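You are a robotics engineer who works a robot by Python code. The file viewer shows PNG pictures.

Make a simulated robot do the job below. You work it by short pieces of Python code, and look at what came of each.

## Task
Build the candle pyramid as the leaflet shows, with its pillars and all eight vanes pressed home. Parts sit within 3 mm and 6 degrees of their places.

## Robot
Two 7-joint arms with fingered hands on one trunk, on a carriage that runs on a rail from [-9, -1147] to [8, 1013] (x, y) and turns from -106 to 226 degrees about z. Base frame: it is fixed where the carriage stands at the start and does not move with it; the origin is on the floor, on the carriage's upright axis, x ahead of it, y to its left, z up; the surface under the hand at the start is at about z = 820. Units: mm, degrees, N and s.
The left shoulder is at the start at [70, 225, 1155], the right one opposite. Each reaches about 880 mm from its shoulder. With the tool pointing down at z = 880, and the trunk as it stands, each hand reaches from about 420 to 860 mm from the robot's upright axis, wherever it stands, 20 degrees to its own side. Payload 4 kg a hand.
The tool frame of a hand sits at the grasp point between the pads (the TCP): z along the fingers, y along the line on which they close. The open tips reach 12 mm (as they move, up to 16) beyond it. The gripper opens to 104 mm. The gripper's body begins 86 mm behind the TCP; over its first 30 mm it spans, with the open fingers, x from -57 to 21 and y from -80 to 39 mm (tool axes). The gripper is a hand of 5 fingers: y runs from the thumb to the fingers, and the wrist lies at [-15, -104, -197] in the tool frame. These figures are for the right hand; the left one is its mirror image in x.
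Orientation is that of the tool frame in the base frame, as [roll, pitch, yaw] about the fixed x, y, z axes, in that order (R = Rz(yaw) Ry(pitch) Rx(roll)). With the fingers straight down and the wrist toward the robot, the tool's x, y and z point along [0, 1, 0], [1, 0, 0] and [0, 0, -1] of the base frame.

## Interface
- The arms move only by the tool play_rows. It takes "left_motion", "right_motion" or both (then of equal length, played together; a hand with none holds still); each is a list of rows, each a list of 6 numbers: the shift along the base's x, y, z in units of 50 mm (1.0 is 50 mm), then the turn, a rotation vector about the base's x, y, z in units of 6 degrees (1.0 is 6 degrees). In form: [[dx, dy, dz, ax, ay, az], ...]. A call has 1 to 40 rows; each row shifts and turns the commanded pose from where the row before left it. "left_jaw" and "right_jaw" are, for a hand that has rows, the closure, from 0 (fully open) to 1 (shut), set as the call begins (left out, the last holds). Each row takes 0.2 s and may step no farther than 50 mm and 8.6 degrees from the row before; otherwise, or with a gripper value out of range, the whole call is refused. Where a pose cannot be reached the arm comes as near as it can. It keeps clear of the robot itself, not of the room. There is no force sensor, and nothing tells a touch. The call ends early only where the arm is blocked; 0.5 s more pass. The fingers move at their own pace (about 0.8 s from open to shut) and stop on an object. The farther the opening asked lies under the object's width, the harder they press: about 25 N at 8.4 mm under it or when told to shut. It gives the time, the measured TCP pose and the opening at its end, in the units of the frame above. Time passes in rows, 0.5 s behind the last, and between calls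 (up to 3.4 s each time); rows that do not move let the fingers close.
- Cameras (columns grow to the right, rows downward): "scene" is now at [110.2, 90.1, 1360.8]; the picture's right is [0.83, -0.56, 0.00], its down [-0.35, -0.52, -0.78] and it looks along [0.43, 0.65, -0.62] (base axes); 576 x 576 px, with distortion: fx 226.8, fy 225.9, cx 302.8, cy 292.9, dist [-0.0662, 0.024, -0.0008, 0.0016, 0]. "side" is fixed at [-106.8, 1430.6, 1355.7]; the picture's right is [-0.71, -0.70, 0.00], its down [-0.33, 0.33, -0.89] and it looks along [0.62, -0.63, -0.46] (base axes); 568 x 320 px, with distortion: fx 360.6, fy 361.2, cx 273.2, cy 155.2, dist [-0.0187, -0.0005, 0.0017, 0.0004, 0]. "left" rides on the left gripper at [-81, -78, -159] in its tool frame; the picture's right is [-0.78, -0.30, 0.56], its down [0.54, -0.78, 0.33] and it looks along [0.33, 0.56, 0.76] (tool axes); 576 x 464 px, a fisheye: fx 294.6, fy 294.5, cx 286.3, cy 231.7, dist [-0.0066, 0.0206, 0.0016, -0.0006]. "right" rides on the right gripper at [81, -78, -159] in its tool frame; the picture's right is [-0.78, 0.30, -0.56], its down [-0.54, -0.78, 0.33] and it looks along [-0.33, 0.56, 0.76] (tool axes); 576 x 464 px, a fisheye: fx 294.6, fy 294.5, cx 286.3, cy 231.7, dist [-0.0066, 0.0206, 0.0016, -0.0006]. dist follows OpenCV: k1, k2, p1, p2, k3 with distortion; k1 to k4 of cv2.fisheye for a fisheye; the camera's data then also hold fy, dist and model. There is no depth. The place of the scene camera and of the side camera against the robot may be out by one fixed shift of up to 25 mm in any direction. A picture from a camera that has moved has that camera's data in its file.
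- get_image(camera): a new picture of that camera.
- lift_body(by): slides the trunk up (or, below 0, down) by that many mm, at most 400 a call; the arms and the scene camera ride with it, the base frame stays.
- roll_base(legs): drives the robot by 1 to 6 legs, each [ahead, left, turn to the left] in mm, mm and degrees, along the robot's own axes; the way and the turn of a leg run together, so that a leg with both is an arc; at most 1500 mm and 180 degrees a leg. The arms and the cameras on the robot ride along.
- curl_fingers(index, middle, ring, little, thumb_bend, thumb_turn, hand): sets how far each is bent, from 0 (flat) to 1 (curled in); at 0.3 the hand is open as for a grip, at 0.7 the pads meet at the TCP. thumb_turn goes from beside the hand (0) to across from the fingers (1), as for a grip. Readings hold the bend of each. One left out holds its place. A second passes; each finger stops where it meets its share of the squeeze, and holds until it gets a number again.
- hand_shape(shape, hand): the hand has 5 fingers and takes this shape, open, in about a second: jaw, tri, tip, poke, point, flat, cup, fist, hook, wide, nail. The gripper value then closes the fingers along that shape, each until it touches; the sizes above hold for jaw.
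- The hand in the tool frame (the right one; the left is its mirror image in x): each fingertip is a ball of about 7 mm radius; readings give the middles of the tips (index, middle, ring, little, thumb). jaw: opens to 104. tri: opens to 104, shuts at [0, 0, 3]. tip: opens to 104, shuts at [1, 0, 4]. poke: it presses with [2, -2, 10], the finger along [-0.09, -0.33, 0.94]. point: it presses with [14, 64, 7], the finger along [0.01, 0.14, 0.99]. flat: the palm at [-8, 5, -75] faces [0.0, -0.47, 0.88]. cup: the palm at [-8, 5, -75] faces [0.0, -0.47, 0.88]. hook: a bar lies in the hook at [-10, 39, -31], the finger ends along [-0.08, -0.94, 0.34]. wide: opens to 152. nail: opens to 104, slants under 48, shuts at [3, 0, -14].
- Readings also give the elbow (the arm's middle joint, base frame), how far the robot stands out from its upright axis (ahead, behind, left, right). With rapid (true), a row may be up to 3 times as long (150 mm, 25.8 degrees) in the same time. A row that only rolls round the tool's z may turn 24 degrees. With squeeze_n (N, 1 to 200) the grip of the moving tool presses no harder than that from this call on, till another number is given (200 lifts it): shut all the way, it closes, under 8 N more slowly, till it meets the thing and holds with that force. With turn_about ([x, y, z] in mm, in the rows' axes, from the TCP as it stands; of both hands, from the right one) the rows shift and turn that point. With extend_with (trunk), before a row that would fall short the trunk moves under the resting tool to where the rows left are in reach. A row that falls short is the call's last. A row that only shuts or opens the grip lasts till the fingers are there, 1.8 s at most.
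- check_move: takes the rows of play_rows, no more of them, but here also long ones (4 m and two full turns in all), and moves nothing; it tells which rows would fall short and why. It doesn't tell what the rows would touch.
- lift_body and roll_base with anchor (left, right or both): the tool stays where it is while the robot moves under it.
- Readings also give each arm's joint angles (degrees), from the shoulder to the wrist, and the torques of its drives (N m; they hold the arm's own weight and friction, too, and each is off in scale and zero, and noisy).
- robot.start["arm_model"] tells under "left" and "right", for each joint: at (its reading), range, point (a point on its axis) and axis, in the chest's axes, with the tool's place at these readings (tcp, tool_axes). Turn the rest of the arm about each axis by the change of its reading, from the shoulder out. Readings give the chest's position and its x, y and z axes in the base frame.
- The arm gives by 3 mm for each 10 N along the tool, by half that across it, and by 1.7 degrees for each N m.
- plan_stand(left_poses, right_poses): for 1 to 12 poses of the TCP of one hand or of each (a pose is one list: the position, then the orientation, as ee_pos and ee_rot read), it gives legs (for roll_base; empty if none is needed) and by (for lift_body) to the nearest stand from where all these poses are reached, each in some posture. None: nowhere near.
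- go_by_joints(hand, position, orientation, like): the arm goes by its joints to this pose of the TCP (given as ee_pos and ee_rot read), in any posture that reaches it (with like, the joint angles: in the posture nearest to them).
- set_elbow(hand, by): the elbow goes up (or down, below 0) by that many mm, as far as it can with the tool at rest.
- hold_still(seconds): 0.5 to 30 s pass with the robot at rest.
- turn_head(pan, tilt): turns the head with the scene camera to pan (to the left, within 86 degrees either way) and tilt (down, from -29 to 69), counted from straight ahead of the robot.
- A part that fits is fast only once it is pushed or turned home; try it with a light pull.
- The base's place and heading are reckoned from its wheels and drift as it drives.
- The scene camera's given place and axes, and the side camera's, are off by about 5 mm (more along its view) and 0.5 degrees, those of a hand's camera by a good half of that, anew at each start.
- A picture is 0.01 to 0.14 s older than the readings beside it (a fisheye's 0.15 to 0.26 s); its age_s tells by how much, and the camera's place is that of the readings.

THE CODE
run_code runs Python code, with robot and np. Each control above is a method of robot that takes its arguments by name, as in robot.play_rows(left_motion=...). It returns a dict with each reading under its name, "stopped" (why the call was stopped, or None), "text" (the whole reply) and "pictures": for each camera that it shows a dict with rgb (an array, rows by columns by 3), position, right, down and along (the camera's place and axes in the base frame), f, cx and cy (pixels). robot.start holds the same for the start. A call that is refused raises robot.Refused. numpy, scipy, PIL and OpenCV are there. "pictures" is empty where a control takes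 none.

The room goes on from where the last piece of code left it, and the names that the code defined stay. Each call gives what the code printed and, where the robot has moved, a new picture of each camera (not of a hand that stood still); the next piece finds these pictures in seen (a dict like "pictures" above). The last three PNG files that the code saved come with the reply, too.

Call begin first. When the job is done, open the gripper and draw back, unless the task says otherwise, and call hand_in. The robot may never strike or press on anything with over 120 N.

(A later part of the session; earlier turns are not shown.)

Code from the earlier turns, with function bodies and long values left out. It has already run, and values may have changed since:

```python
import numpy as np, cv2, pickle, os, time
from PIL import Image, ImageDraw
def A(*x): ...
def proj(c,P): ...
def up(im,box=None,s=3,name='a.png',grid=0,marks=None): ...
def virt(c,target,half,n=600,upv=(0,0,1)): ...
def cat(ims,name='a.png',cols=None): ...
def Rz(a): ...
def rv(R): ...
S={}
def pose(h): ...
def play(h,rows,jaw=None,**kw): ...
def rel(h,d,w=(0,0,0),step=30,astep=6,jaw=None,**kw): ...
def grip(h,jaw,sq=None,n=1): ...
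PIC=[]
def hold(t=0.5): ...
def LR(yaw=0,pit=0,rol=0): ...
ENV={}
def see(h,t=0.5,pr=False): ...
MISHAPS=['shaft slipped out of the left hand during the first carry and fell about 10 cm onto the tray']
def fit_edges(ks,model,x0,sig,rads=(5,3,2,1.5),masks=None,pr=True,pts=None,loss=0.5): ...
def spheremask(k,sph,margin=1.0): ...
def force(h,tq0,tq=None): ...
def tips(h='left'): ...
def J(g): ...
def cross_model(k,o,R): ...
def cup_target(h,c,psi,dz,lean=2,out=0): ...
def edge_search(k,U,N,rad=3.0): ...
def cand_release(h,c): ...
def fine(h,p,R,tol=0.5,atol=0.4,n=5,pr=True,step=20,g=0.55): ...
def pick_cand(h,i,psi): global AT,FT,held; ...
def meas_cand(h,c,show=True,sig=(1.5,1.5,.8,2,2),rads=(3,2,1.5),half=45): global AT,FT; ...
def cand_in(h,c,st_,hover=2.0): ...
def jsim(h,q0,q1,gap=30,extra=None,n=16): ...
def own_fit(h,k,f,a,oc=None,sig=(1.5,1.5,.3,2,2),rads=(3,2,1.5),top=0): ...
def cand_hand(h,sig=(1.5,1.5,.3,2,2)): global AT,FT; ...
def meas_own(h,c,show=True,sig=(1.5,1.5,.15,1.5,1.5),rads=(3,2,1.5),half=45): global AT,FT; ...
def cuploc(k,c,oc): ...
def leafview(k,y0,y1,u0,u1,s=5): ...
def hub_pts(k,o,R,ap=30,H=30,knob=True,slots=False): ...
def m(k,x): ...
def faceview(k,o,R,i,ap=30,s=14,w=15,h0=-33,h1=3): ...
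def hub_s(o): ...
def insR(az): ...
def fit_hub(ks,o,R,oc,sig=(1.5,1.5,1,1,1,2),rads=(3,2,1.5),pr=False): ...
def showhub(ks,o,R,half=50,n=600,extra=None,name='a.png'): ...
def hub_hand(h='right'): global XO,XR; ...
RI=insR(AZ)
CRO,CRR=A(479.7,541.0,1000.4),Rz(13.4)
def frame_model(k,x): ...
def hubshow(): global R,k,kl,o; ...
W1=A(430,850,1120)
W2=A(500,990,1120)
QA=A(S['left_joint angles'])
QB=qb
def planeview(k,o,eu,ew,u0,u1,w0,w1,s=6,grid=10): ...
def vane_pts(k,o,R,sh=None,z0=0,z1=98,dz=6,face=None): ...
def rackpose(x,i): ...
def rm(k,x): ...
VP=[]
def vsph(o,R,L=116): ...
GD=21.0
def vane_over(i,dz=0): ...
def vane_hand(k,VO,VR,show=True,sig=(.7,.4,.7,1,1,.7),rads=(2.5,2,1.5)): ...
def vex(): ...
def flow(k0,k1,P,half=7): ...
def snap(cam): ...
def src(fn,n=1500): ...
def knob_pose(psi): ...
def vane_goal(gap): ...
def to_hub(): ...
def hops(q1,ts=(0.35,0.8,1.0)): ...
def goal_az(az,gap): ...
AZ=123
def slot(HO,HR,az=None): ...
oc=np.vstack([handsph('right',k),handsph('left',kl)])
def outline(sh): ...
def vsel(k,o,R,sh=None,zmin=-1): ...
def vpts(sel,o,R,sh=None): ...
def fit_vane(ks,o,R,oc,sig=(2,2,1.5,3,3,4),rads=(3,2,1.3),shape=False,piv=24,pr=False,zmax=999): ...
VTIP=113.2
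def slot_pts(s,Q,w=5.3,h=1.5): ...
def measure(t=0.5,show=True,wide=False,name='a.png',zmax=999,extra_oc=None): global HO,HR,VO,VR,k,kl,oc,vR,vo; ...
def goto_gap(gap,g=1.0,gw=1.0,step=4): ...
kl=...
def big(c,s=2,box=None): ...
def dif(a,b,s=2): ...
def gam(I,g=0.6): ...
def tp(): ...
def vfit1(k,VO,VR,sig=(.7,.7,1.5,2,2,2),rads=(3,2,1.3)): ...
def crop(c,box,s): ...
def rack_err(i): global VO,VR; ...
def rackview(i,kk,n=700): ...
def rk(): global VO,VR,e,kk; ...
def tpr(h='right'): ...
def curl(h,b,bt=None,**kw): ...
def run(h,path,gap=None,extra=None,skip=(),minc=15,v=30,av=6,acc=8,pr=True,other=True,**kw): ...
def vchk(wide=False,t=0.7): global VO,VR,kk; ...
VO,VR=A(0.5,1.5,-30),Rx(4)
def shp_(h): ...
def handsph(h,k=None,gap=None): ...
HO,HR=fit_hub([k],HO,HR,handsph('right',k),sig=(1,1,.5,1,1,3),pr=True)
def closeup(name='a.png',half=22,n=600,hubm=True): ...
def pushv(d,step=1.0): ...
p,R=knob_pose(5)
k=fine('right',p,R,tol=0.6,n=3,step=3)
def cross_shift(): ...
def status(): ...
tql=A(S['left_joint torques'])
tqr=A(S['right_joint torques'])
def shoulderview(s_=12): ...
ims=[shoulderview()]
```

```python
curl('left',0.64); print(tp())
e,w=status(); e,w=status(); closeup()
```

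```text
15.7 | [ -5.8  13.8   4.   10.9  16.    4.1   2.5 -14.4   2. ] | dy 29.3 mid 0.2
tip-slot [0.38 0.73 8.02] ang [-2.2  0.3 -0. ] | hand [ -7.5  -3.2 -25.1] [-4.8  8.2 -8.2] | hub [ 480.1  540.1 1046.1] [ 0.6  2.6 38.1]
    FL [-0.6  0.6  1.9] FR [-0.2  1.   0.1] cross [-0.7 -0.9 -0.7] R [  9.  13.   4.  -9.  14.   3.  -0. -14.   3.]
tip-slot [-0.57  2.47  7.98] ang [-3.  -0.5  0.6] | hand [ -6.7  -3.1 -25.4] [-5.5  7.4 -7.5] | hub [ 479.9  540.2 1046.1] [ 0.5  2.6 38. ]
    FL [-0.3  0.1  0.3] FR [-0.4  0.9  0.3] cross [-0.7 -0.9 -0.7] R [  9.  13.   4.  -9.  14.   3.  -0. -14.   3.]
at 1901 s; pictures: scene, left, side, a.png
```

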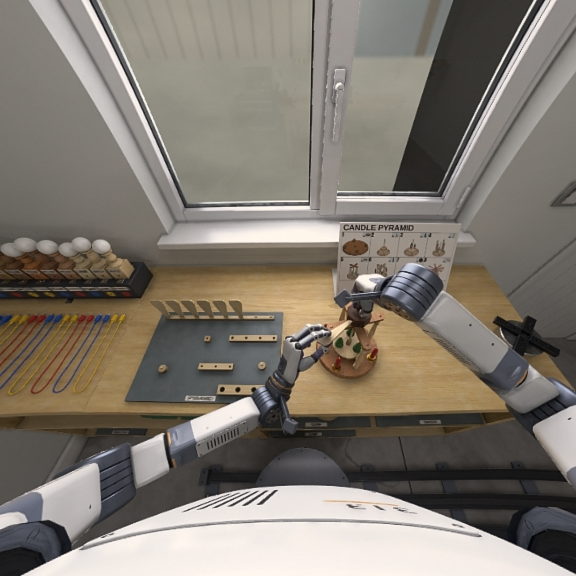

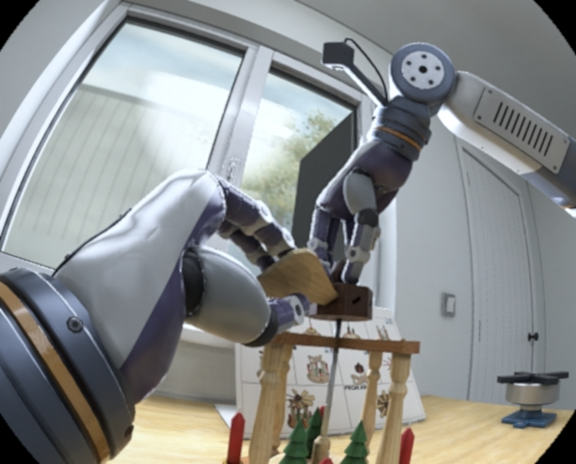

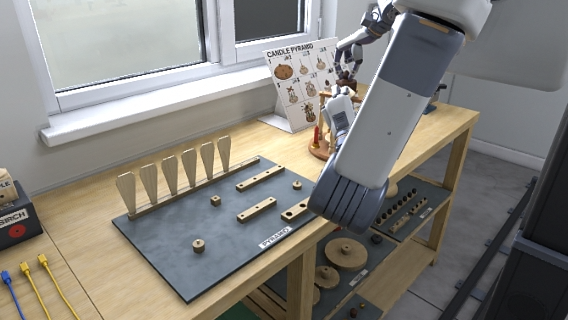

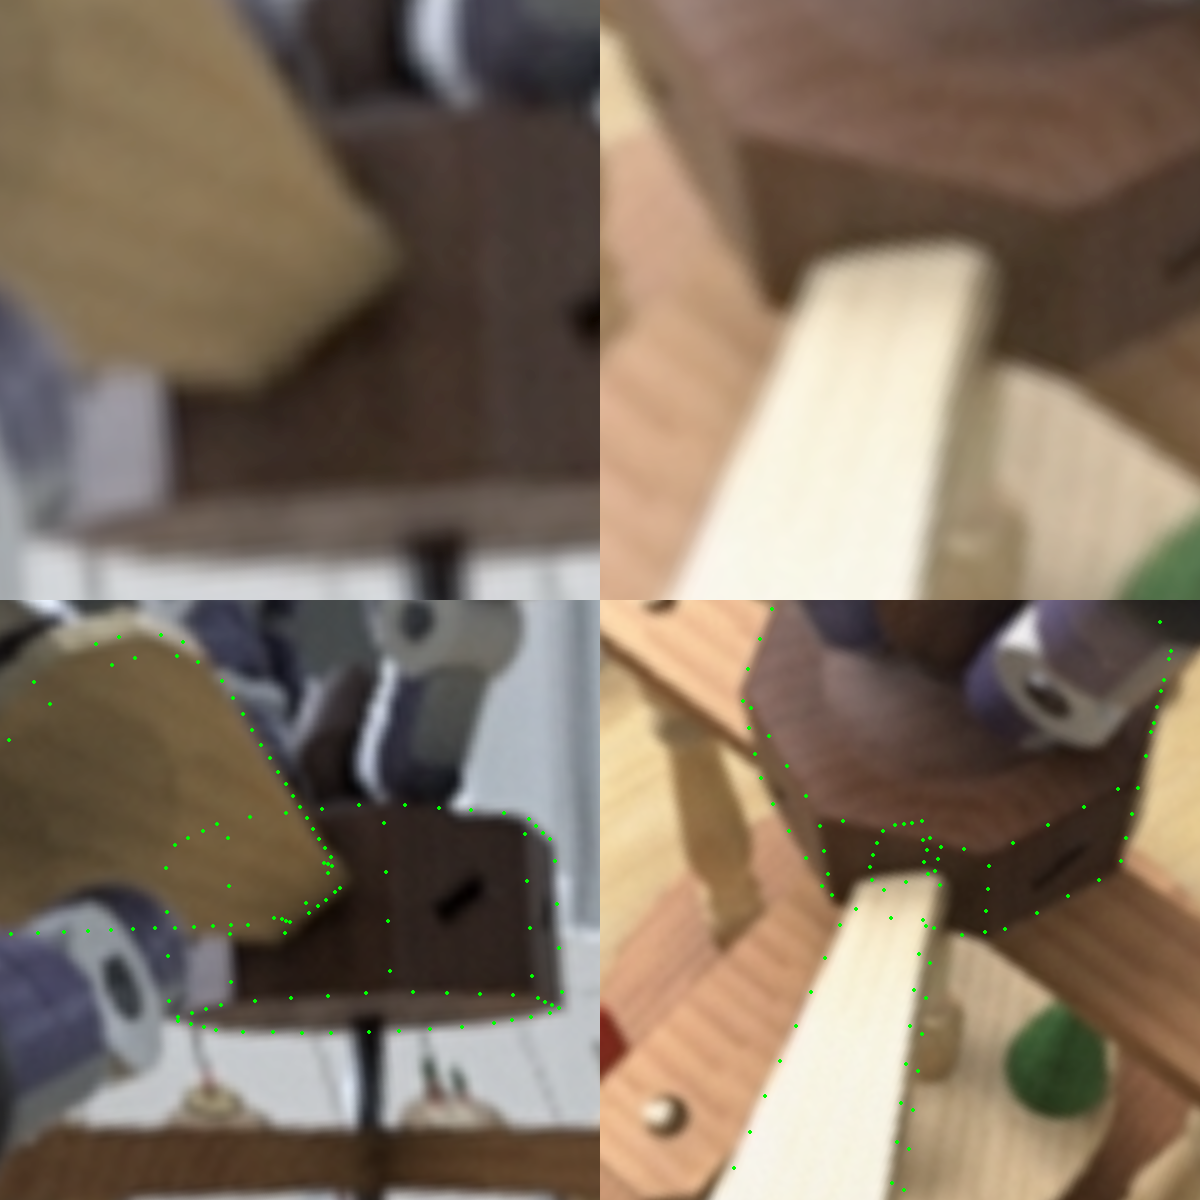

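```python
s,Q=slot(HO,HR); rel('left',-Q[:,2]*45,step=8)
DEP=9.5
def seated(az,HO_=None,HR_=None):
    s,Q=slot(HO if HO_ is None else HO_,HR if HR_ is None else HR_,az); return s-Q[:,2]*(VTIP-DEP),Q
def hubfit2(t=0.5,others=()):
    global kl,k,HO,HR,oc
    kl=see('left',t); k=see('right',0); oc=np.vstack([handsph('right',k),handsph('left',kl)])
    ov=np.vstack([oc]+[vsph(*seated(a),104)+A(0,0,0,1) for a in others])
    HO,HR=fit_hub([k,kl],HO,HR,ov,sig=(1.5,1.5,1.5,1.5,1.5,3)); print('hub',np.round(HO,1),np.round(rv(HR),1))
def check_seated(az,name='a.png',others=()):
    o0,Q=seated(az); ov=np.vstack([oc]+[vsph(*seated(a),104)+A(0,0,0,1) for a in others])
    o,R=fit_vane([kl,k],o0,Q,ov,sig=(.4,.4,1.5,2,2,2),piv=104,zmax=100,rads=(4,3,2,1.3))
    print('vane at',az,'shoulder off',np.round(Q.T@(o+R[:,2]*104-o0-Q[:,2]*104),2),'ang',np.round(rv(Q.T@R),1),'end off',np.round(Q.T@(o-o0),1))
    return [up(v,None,1,None,marks=proj(v,np.vstack([vpts(vsel(kk,o,R),o,R)[0],hub_pts(kk,HO,HR,29.8,28)[0]]))) for kk in (kl,k) for v in [virt(kk,o+R[:,2]*65,80,900)]]
hubfit2(others=(AZ,)); cat(check_seated(AZ),'a.png')
```

```text
hub [ 480.   540.  1045.8] [ 0.6  2.4 37.9]
vane at 123 shoulder off [ 0.03  0.01 -0.64] ang [ 0.1 -0.4  0.7] end off [ 0.7  0.2 -0.6]
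at 1904 s; pictures: scene, left, side, a.png
```

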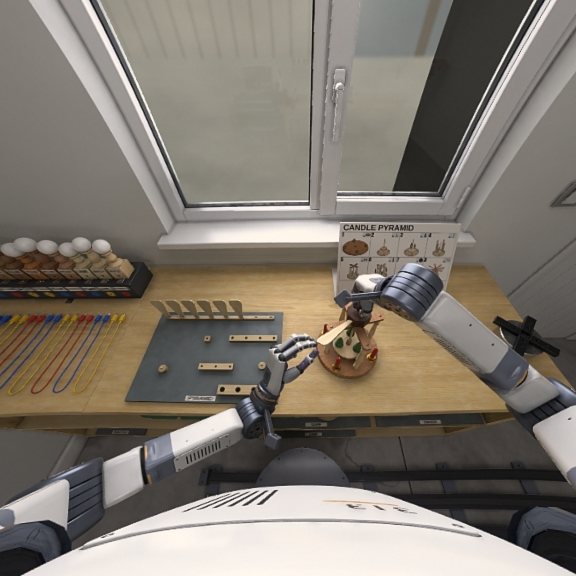

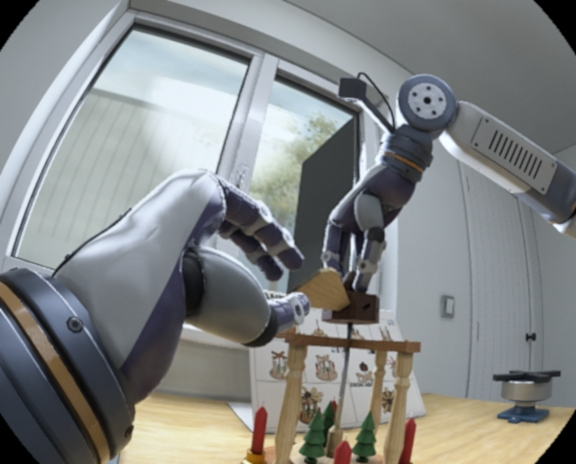

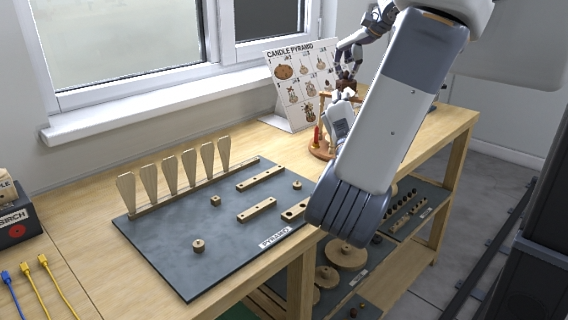

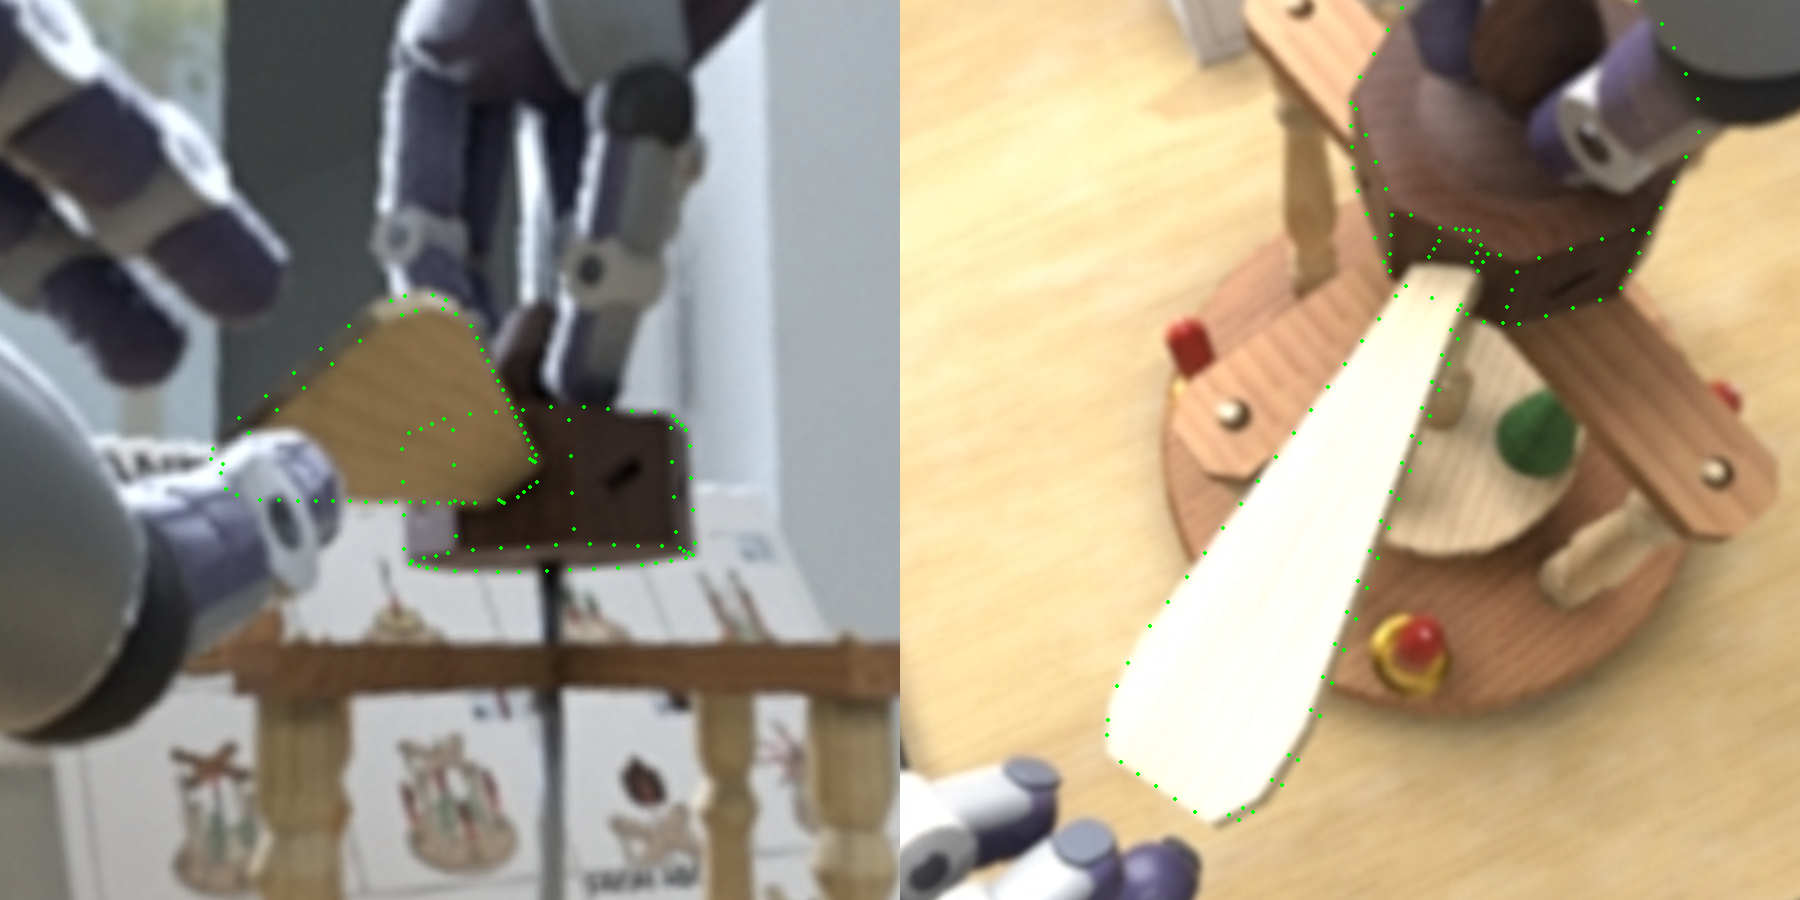

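```python
DEP=8.9; NV=1
def face_az():
    Q=slot(HO,HR)[1]; return np.degrees(np.arctan2(-Q[1,2],-Q[0,2]))
def set_env(azs):
    for n in [n for n in ENV if n.startswith('V')]: ENV.pop(n)
    for j,a in enumerate(azs): ENV['V%d'%j]=vsph(*seated(a),104)
    ENV['hub']=hub_s(HO)
def index_hub(n,turn=None):
    """n vanes are seated; turn the hub clockwise so that the next free slot faces AZ"""
    global HO,HR
    turn=face_az()-AZ+45 if turn is None else turn
    grip('right',J(30),200); k_=see('right')
    p,R=knob_pose(5+turn); rel('right',p-k_['p'],rv(R@k_['R'].T),astep=5); fine('right',p,R,tol=0.7,n=2,step=3,pr=False)
    grip('right',J(20),200); grip('right',J(12),200)
    rel('right',(0,0,0),(0,0,-turn),astep=2.5)
    p,R=knob_pose(5); fine('right',p,R,tol=0.7,atol=1,n=2,step=3,pr=False)
    HR=Rz(-turn)@Rz(np.degrees(np.arctan2(HR[1,0],HR[0,0])))
    oth=[AZ-45*(j+1) for j in range(n)]
    global kl,k,oc
    kl=see('left',0.5); k=see('right',0); oc=np.vstack([handsph('right',k),handsph('left',kl)])
    for rads in ((5,4,3),(3,2,1.5)):
        ov=np.vstack([oc]+[vsph(*seated(a),104)+A(0,0,0,1) for a in oth])
        HO,HR=fit_hub([k,kl],HO,HR,ov,sig=(1.5,1.5,1,2,2,5),rads=rads)
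    print('hub',np.round(HO,1),np.round(rv(HR@Rz(-np.degrees(np.arctan2(HR[1,0],HR[0,0])))),1),'face',round(face_az(),1),tpr())
    set_env(oth)
    return [up(v,None,1,None,marks=proj(v,np.vstack([hub_pts(kk,HO,HR,29.8,28)[0]]+[vpts(vsel(kk,*seated(a)),*seated(a))[0] for a in oth]))) for kk in (kl,k) for v in [virt(kk,HO-A(0,0,14),120,800)]]
KN=A(479.6,541.2,1059.5)
s,Q=slot(HO,HR); rel('left',-Q[:,2]*25,step=8)
cat(index_hub(1),'a.png')
```

```text
hub [ 479.8  542.8 1046.1] [0.1 3.1 0. ] face 126.9  14.4 | [  7.8  14.5   3.9  -9.9  13.6   3.1  -0.2 -13.7   3.5] | dy 27.8 mid 0.2[0.64, 0.67, 1.0, 1.0, 0.65, 1.0]tri
at 1921 s; pictures: scene, left, side, a.png
```

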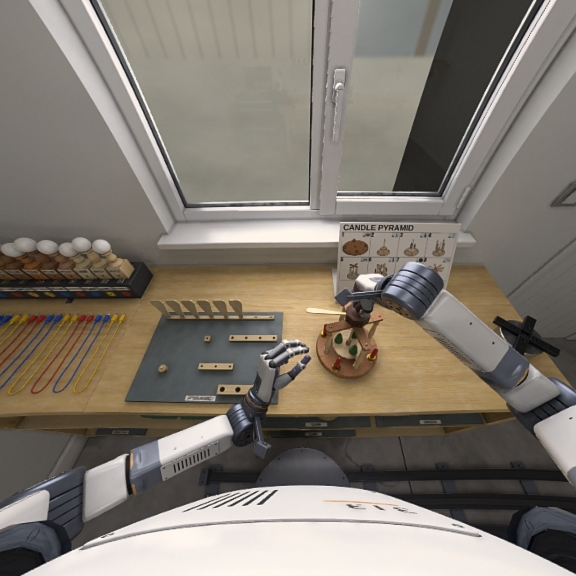

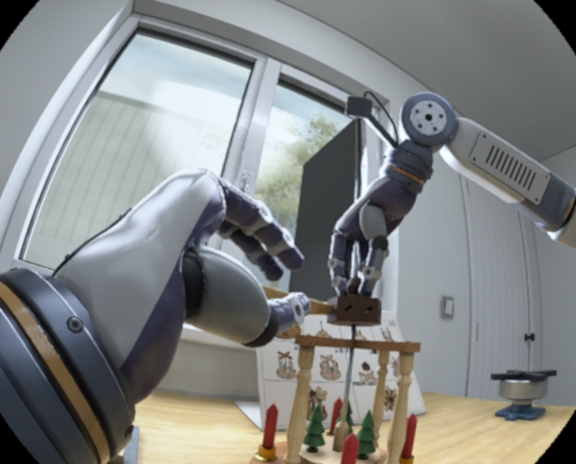

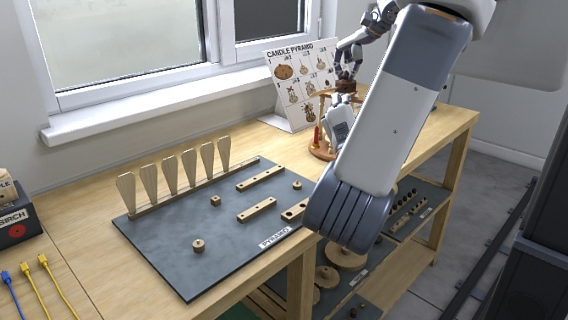

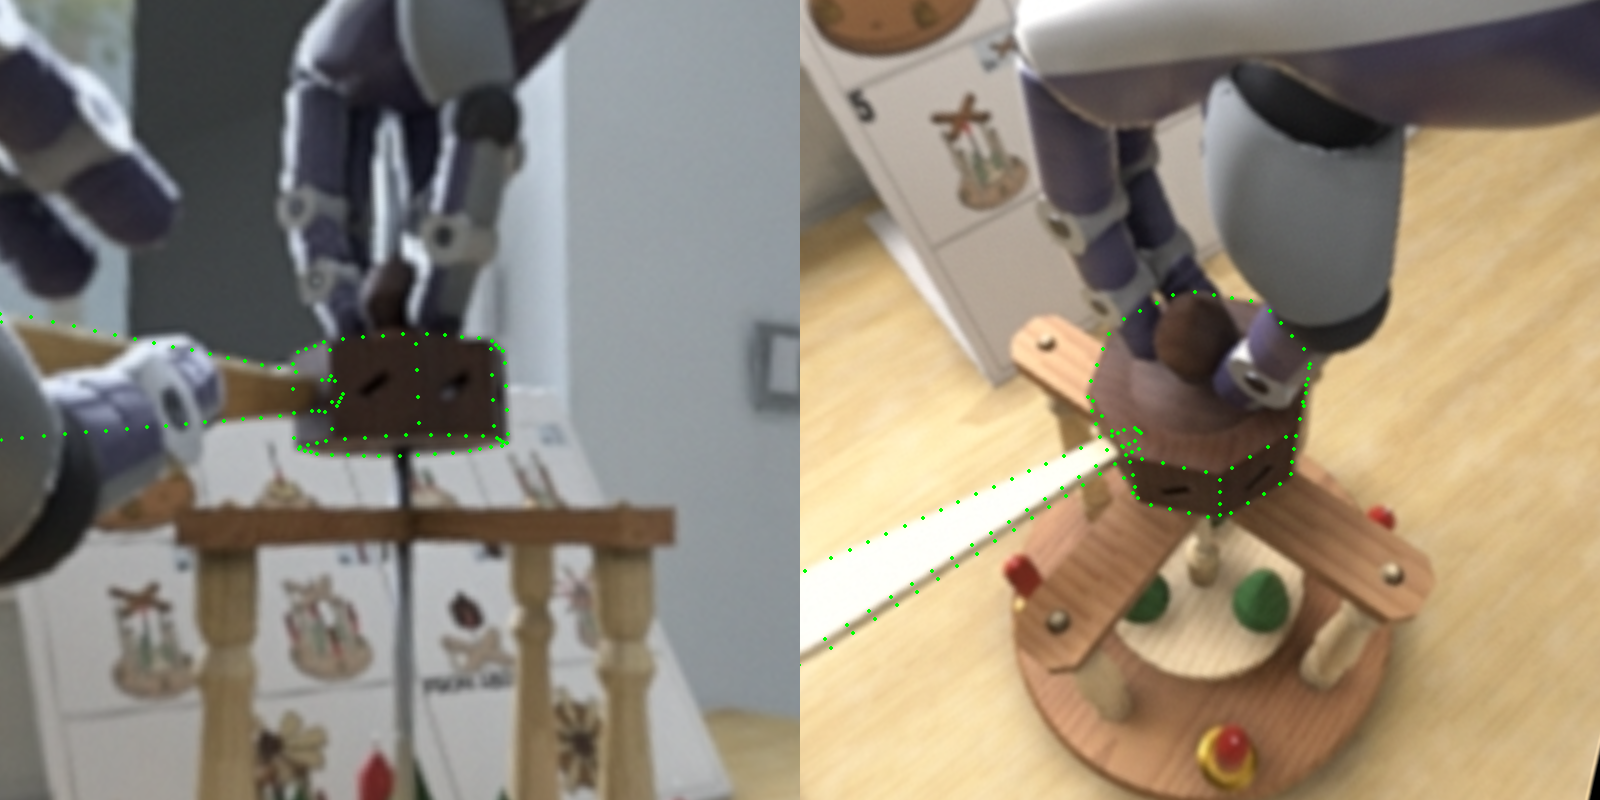

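```python
def to_rack():
    p,R=pose('left'); s,Q=slot(HO,HR); d=(s-p)@Q[:,2]
    path=[]
    if d<165: path.append((p-Q[:,2]*(165-d),R)); p=path[0][0]
    run('left',path+[(p+A(0,30,50),R),(W1,RI)],minc=8,pr=False,v=30)
    q0=A(S['left_joint angles']); w=jsim('left',q0,QB,gap=16); assert w[0][0]>25,w[0]
    hops(QB,(0.3,0.7,1.0)); assert S['left_joint angles'][5]<-25
def pick(i,b=0.710):
    global VO,VR
    o,R=VP[i]; p=o+R[:,2]*GD-R[:,0]*2.0+R[:,1]*0.2
    run('left',[(p+A(-20,0,90),R),(p+A(0,0,50),R)],minc=8,pr=False)
    if S['left_shape']!='fingers' or abs(S['left_bend'][0]-0.64)>0.02: curl('left',0.64)
    fine('left',p+A(0,0,40),R,tol=0.7,n=2,pr=False); rel('left',(0,0,-39),step=8)
    k_=fine('left',p,R,tol=0.5,step=4,n=4)
    curl('left',0.685); curl('left',b); print(tp())
    ENV.pop('vane%d'%i,None)
    k_=see('left'); VO,VR=k_['R'].T@(o-k_['p']),k_['R'].T@R
    rel('left',(0,0,6),step=2); I1=vchk()
    assert VO[2]<-18,'did not come along'
    rel('left',(0,0,10),step=2); rel('left',(0,0,20),step=5); I2=vchk(True); I3=vchk(t=2)
    return [I1,I2,I3]
VP[5]=(VP[5][0]-A(0.15,0,0),VP[5][1])
to_rack(); cat(pick(5),'a.png')
```

```text
0.3 [23.2, 64.0, -58.0, 112.5, 46.7, 19.1, 43.6] 15.6
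0.7 [36.7, 67.5, -53.8, 120.0, 48.0, -33.1, 48.7] 15.6
1.0 [47.4, 70.2, -50.5, 126.4, 49.5, -73.2, 53.2] 15.6
fine left 2 at [598.89 906.32 925.34] err [-0.14  0.14 -0.47] [0.14 0.   0.24]
  0.0 | [-5.9  5.2  2.4 11.4  5.   1.8  0.2 -8.1  1.4] | dy 13.2 mid -1.5
      0.0 | [-5.9  5.2  2.4 11.6  5.   1.   0.2 -8.1  1.4] | dy 13.2 mid -1.5 [  1.8  -1.  -22. ] [-0.2  1.1 -1.3] [ 3.9 -0.7 91.2]
      0.0 | [-5.5  5.8  3.3 10.5  3.5  1.7  0.2 -8.1  1.4] | dy 12.8 mid -1.7 [  1.2  -1.6 -22. ] [-1.6  2.3 -2.3] [ 5.9  1.3 91. ]
      0.0 | [-5.5  5.8  3.3 10.5  3.5  1.7  0.2 -8.1  1.4] | dy 12.8 mid -1.7 [  1.1  -1.7 -22.1] [-1.6  2.4 -2.3] [ 5.9  1.3 90.9]
at 1947 s; pictures: scene, left, side, a.png
```

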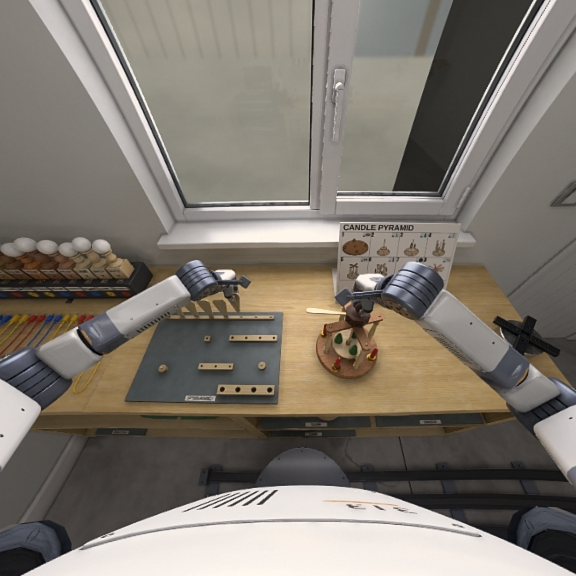

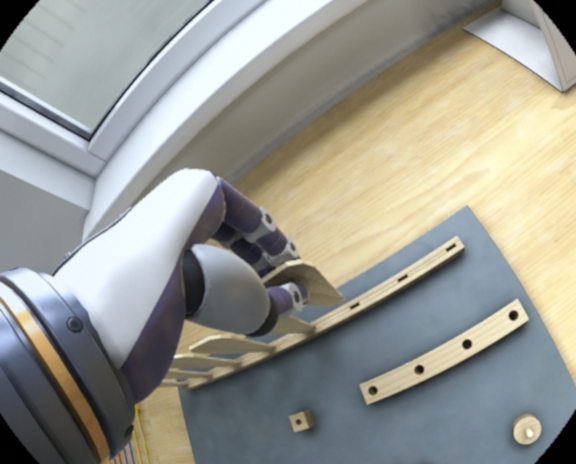

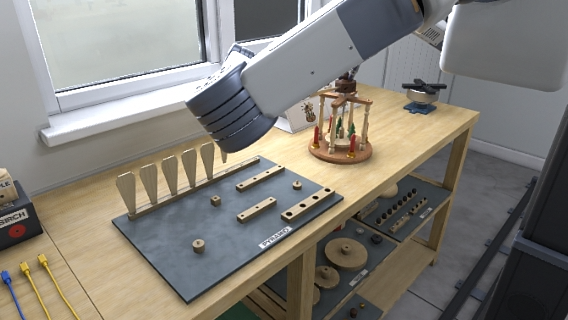

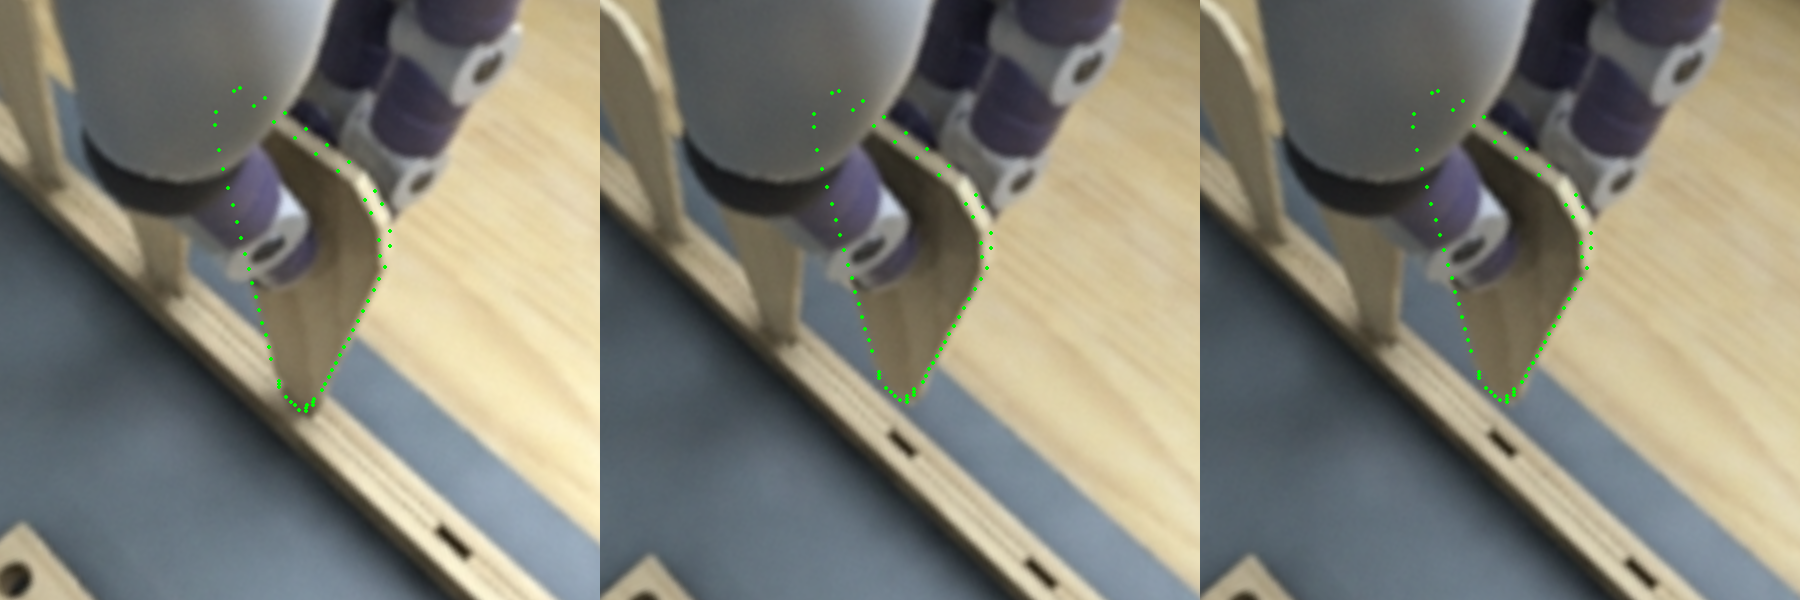

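```python
def carry():
    p,R=pose('left')
    run('left',[(p+A(0,0,70),R)],gap=2,extra=vex(),minc=5,v=12,acc=3,pr=False)
    run('left',[(W2,LR(0))],gap=2,extra=vex(),minc=10,v=15,acc=3,pr=False); v0=VO.copy(); vchk(); assert np.linalg.norm(VO-v0)<3
    q0=A(S['left_joint angles']); w=jsim('left',q0,QA,gap=2,extra=vex()); assert w[0][0]>25,w[0]
    hops(QA,(0.25,0.45,0.75)); assert S['left_joint angles'][5]>15
    vchk(True); assert np.linalg.norm(VO-v0)<4
    pg,Rg=vane_goal(80)
    run('left',[(W1,RI),(pg+A(0,0,45),Rg)],gap=2,extra=vex(),minc=12,v=15,av=3,acc=3,pr=False)
    run('left',[vane_goal(65),vane_goal(20)],gap=2,extra=vex(),minc=8,v=12,av=3,acc=3,pr=False)
def approach():
    measure(wide=True,show=False); measure(0,show=False)
    goto_gap(12); measure(show=False); goto_gap(6,0.8,0.5); return measure(show=False)
carry(); approach(); closeup()
```

```text
0.0 | [-5.5  5.8  3.3 11.1  4.8  1.6 -0.3 -7.2  3.7] | dy 12.5 mid -1.0 [  1.8  -1.7 -22.7] [-1.5  1.5 -1.5] [ 4.9  1.2 90.4]
0.25 [37.1, 67.3, -51.7, 121.4, 48.8, -40.9, 47.9] 0.0
0.45 [33.6, 66.3, -57.9, 117.2, 49.4, -13.3, 44.8] 0.0
0.75 [24.7, 63.9, -62.7, 111.0, 46.9, 26.7, 43.0] 0.0
      0.0 | [-5.5  5.8  3.3 11.1  4.8  1.6 -0.3 -7.2  3.7] | dy 12.5 mid -1.0 [  1.3  -0.7 -24. ] [-0.5  1.4 -1.7] [ 4.2  0.3 89.2]
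tip-slot [  2.34  -1.78 -18.99] ang [3.6 1.3 3.3] | hand [  2.3   1.3 -24.8] [1.8 2.1 1.2] | hub [ 479.9  543.3 1045.9] [-1.   2.5 -7.9]
tip-slot [  2.03  -1.71 -19.28] ang [3.5 1.3 1.9] | hand [  2.5   0.9 -25. ] [ 1.7  2.  -0.2] | hub [ 479.9  543.3 1045.8] [-1.1  2.4 -7.9]
tip-slot [ -0.28  -1.25 -13.12] ang [-0.5 -0.4  0.4] | hand [  2.6   1.2 -25.2] [ 2.2  1.9 -0. ] | hub [ 480.5  543.2 1045.7] [-0.5  3.4 -8.1]
tip-slot [ 2.63 -1.59 -5.6 ] ang [-0.6  1.1 -1.5] | hand [  2.1   0.4 -25.3] [ 2.3  3.4 -1.6] | hub [ 480.4  543.2 1045.9] [-0.3  3.3 -8.3]
at 1971 s; pictures: scene, left, side, a.png
```

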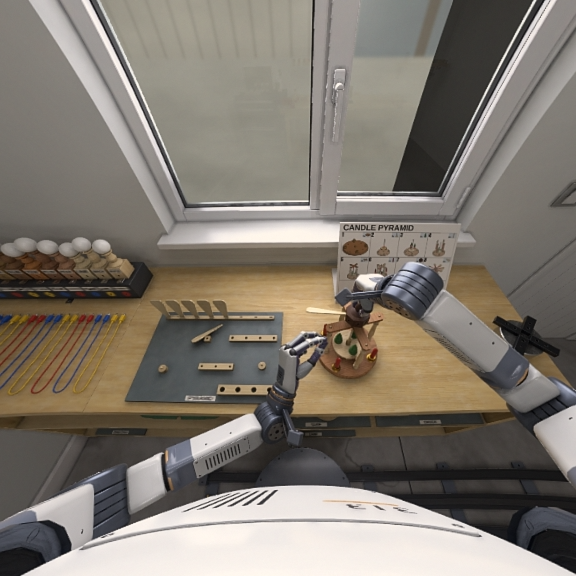

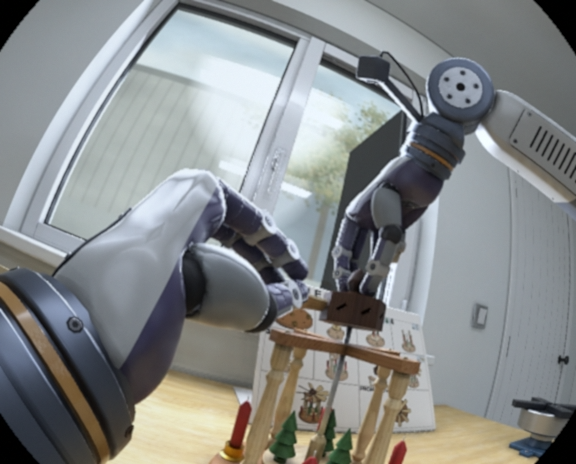

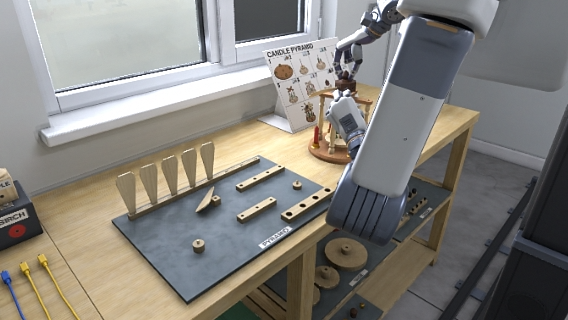

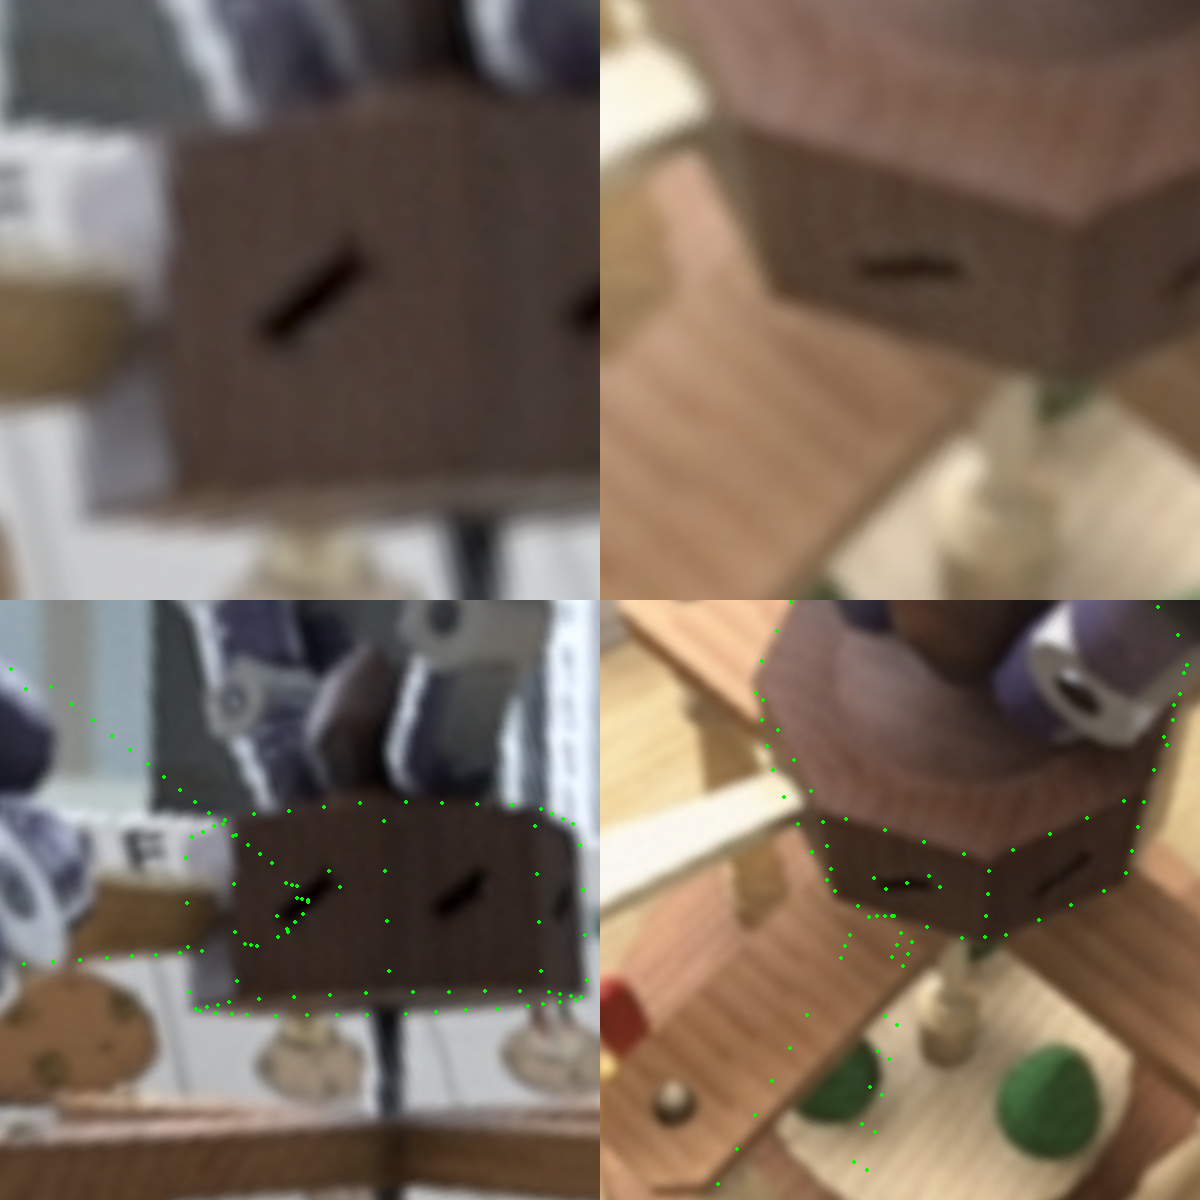

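```python
MISHAPS.append('another vane slipped out of the left pinch during its carry and fell on the tray')
s,Q=slot(HO,HR); rel('left',-Q[:,2]*40,step=10)
LL=[c for c in PIC if c['cam']=='left' and c['S']['time']>1940]
print([(c['id'],c['S']['time'],np.round(c['S']['left_ee_pos'])) for c in LL])
cat([crop(c,(200,170,420,370),2) for c in LL[:8]],'b.png',4)
```

```text
[(1133, 1940.1, array([598., 908., 924.])), (1134, 1942.0, array([598., 908., 931.])), (1135, 1945.4, array([599., 907., 960.])), (1136, 1947.4, array([599., 907., 960.])), (1137, 1954.1, array([ 500.,  990., 1119.])), (1138, 1959.3, array([ 481.,  826., 1098.])), (1139, 1967.7, array([ 396.,  652., 1037.])), (1141, 1967.7, array([ 396.,  652., 1037.])), (1143, 1969.4, array([ 398.,  646., 1035.])), (1145, 1970.6, array([ 402.,  642., 1035.]))]
at 1972 s; pictures: scene, left, side, b.png
```

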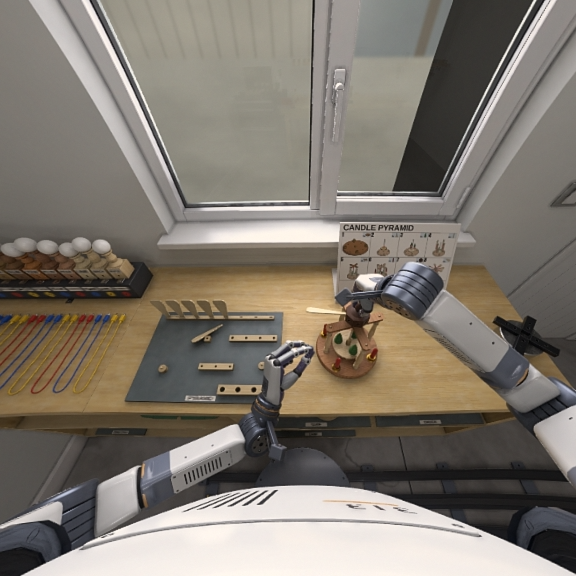

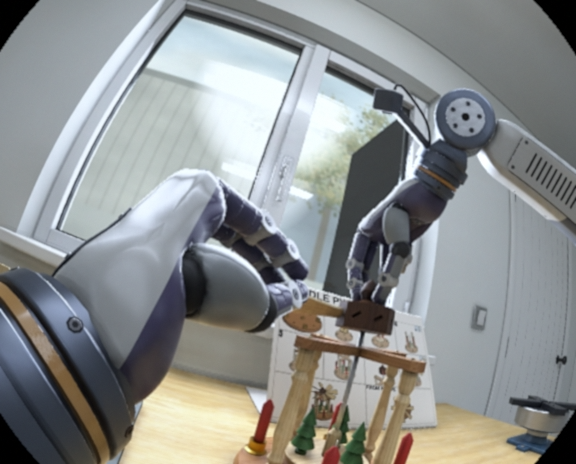

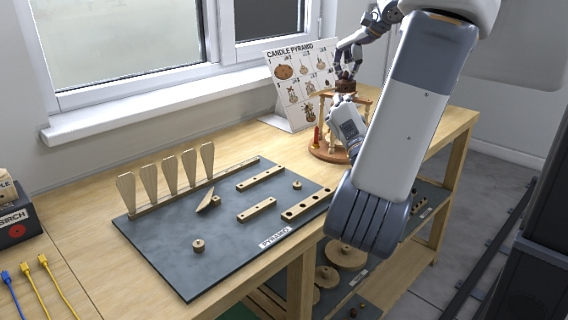

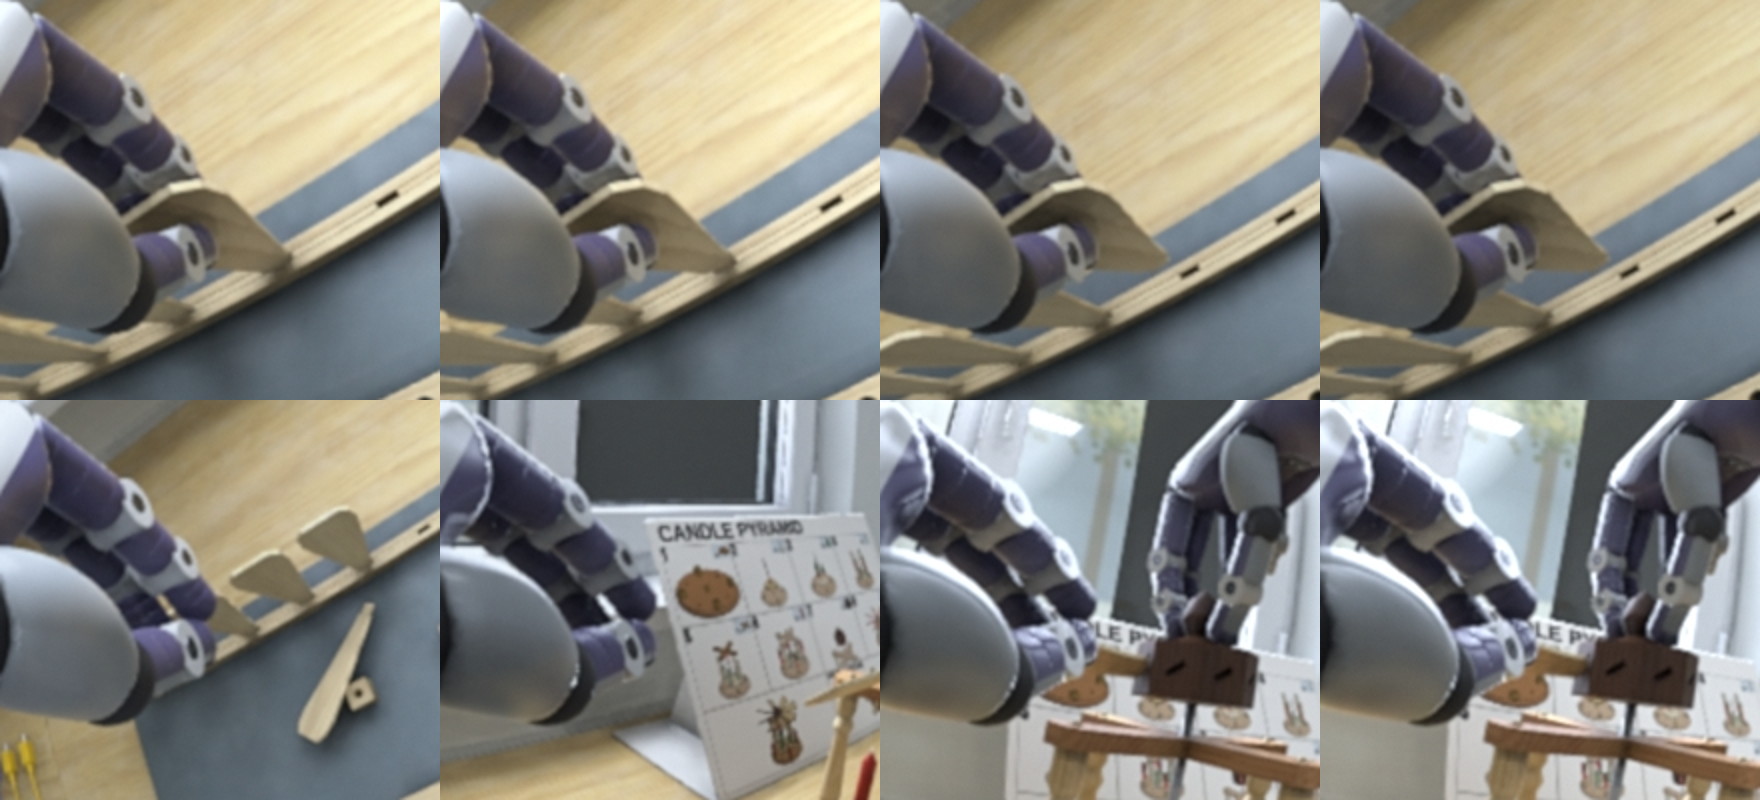

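```python
curl('left',0.64)
to_rack()
def over(i,gd=None):
    o,R=VP[i]; p=o+R[:,2]*(gd or GD)-R[:,0]*2.0+R[:,1]*0.2
    run('left',[(p+A(-20,0,90),R),(p+A(0,0,50),R)],minc=8,pr=False)
    fine('left',p+A(0,0,40),R,tol=0.7,n=2,pr=False); rel('left',(0,0,-39),step=8)
    return fine('left',p,R,tol=0.5,step=4,n=4),p,R
k_,p4,R4=over(4)
ims=[]
for b,sq in ((0.71,200),(0.72,200),(0.73,200),(0.73,6)):
    play('left',[[0]*6],None,squeeze_n=sq)
    curl('left',0.685); curl('left',b); hold(0.5); print(b,sq,tp(),S['left_bend'])
    ims.append(crop(snap('left'),(240,205,370,335),3))
    tq=A(S['left_joint torques']); F=[]
    for j in range(6):
        rel('left',(0,0,-1.2),step=1.2); F.append(force('left',tq)[2])
    print('   F',np.round(F,1),'z',S['left_ee_pos'][2],tp())
    curl('left',0.66); rel('left',(0,0,7.2),step=3); fine('left',p4,R4,tol=0.6,step=4,n=2,pr=False)
cat(ims,'b.png')
```

```text
0.3 [24.6, 64.0, -59.5, 112.2, 47.3, 19.3, 43.6] 16.5
0.7 [36.9, 67.4, -53.5, 120.2, 48.3, -33.7, 49.2] 16.5
1.0 [46.1, 70.2, -49.8, 126.3, 48.9, -73.0, 52.9] 16.5
fine left 2 at [599.79 960.39 925.58] err [-0.15  0.07 -0.72] [-0.06 -0.14 -0.13]
0.71 200   0.0 | [-6.1  4.2  4.4 10.8  5.   2.4  0.2 -8.3  1.9] | dy 12.9 mid -1.9 [0.71, 0.71, 1.0, 1.0, 0.69, 1.0]
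   F [ -2.5  -3.3  -5.6  -6.4 -10.3 -10.3] z 924.0   0.0 | [-6.1  4.2  4.4 11.2  3.3  1.7  0.2 -8.3  1.9] | dy 12.1 mid -2.3
0.72 200   0.0 | [-6.4  4.9  1.3 13.8  3.8 -0.1 -0.6 -7.8  3. ] | dy 12.1 mid -1.7 [0.71, 0.72, 1.0, 1.0, 0.7, 1.0]
   F [-1.  -6.5 -7.1 -7.9 -4.5 -4.1] z 917.3   0.0 | [-6.8  2.3  1.6  9.8  3.9  0.7 -2.6 -5.9  2.1] | dy 9.0 mid -1.4
0.73 200   0.0 | [-6.2  3.6  1.1 11.5  4.6 -0.3  0.1 -8.3  1.6] | dy 12.4 mid -2.1 [0.72, 0.72, 1.0, 1.0, 0.69, 1.0]
   F [ -2.3  -5.4  -7.2  -8.7 -12.3 -12.4] z 922.2   0.0 | [-6.2  3.6  1.1 10.9  3.1 -1.6  0.1 -8.3  1.6] | dy 11.7 mid -2.5
0.73 6   0.6 | [-6.4  8.3  4.4 11.5  8.2  2.8  0.  -5.8  2.3] | dy 14.1 mid 1.2 [0.69, 0.7, 1.0, 1.0, 0.7, 1.0]
   F [-4.5 -5.7 -3.4 -2.6 -6.1 -5. ] z 918.8   0.1 | [-5.9  7.2  3.1 12.1  5.8  2.  -0.4 -4.2  1.9] | dy 10.7 mid 1.1
at 2031 s; pictures: scene, left, side, b.png
```

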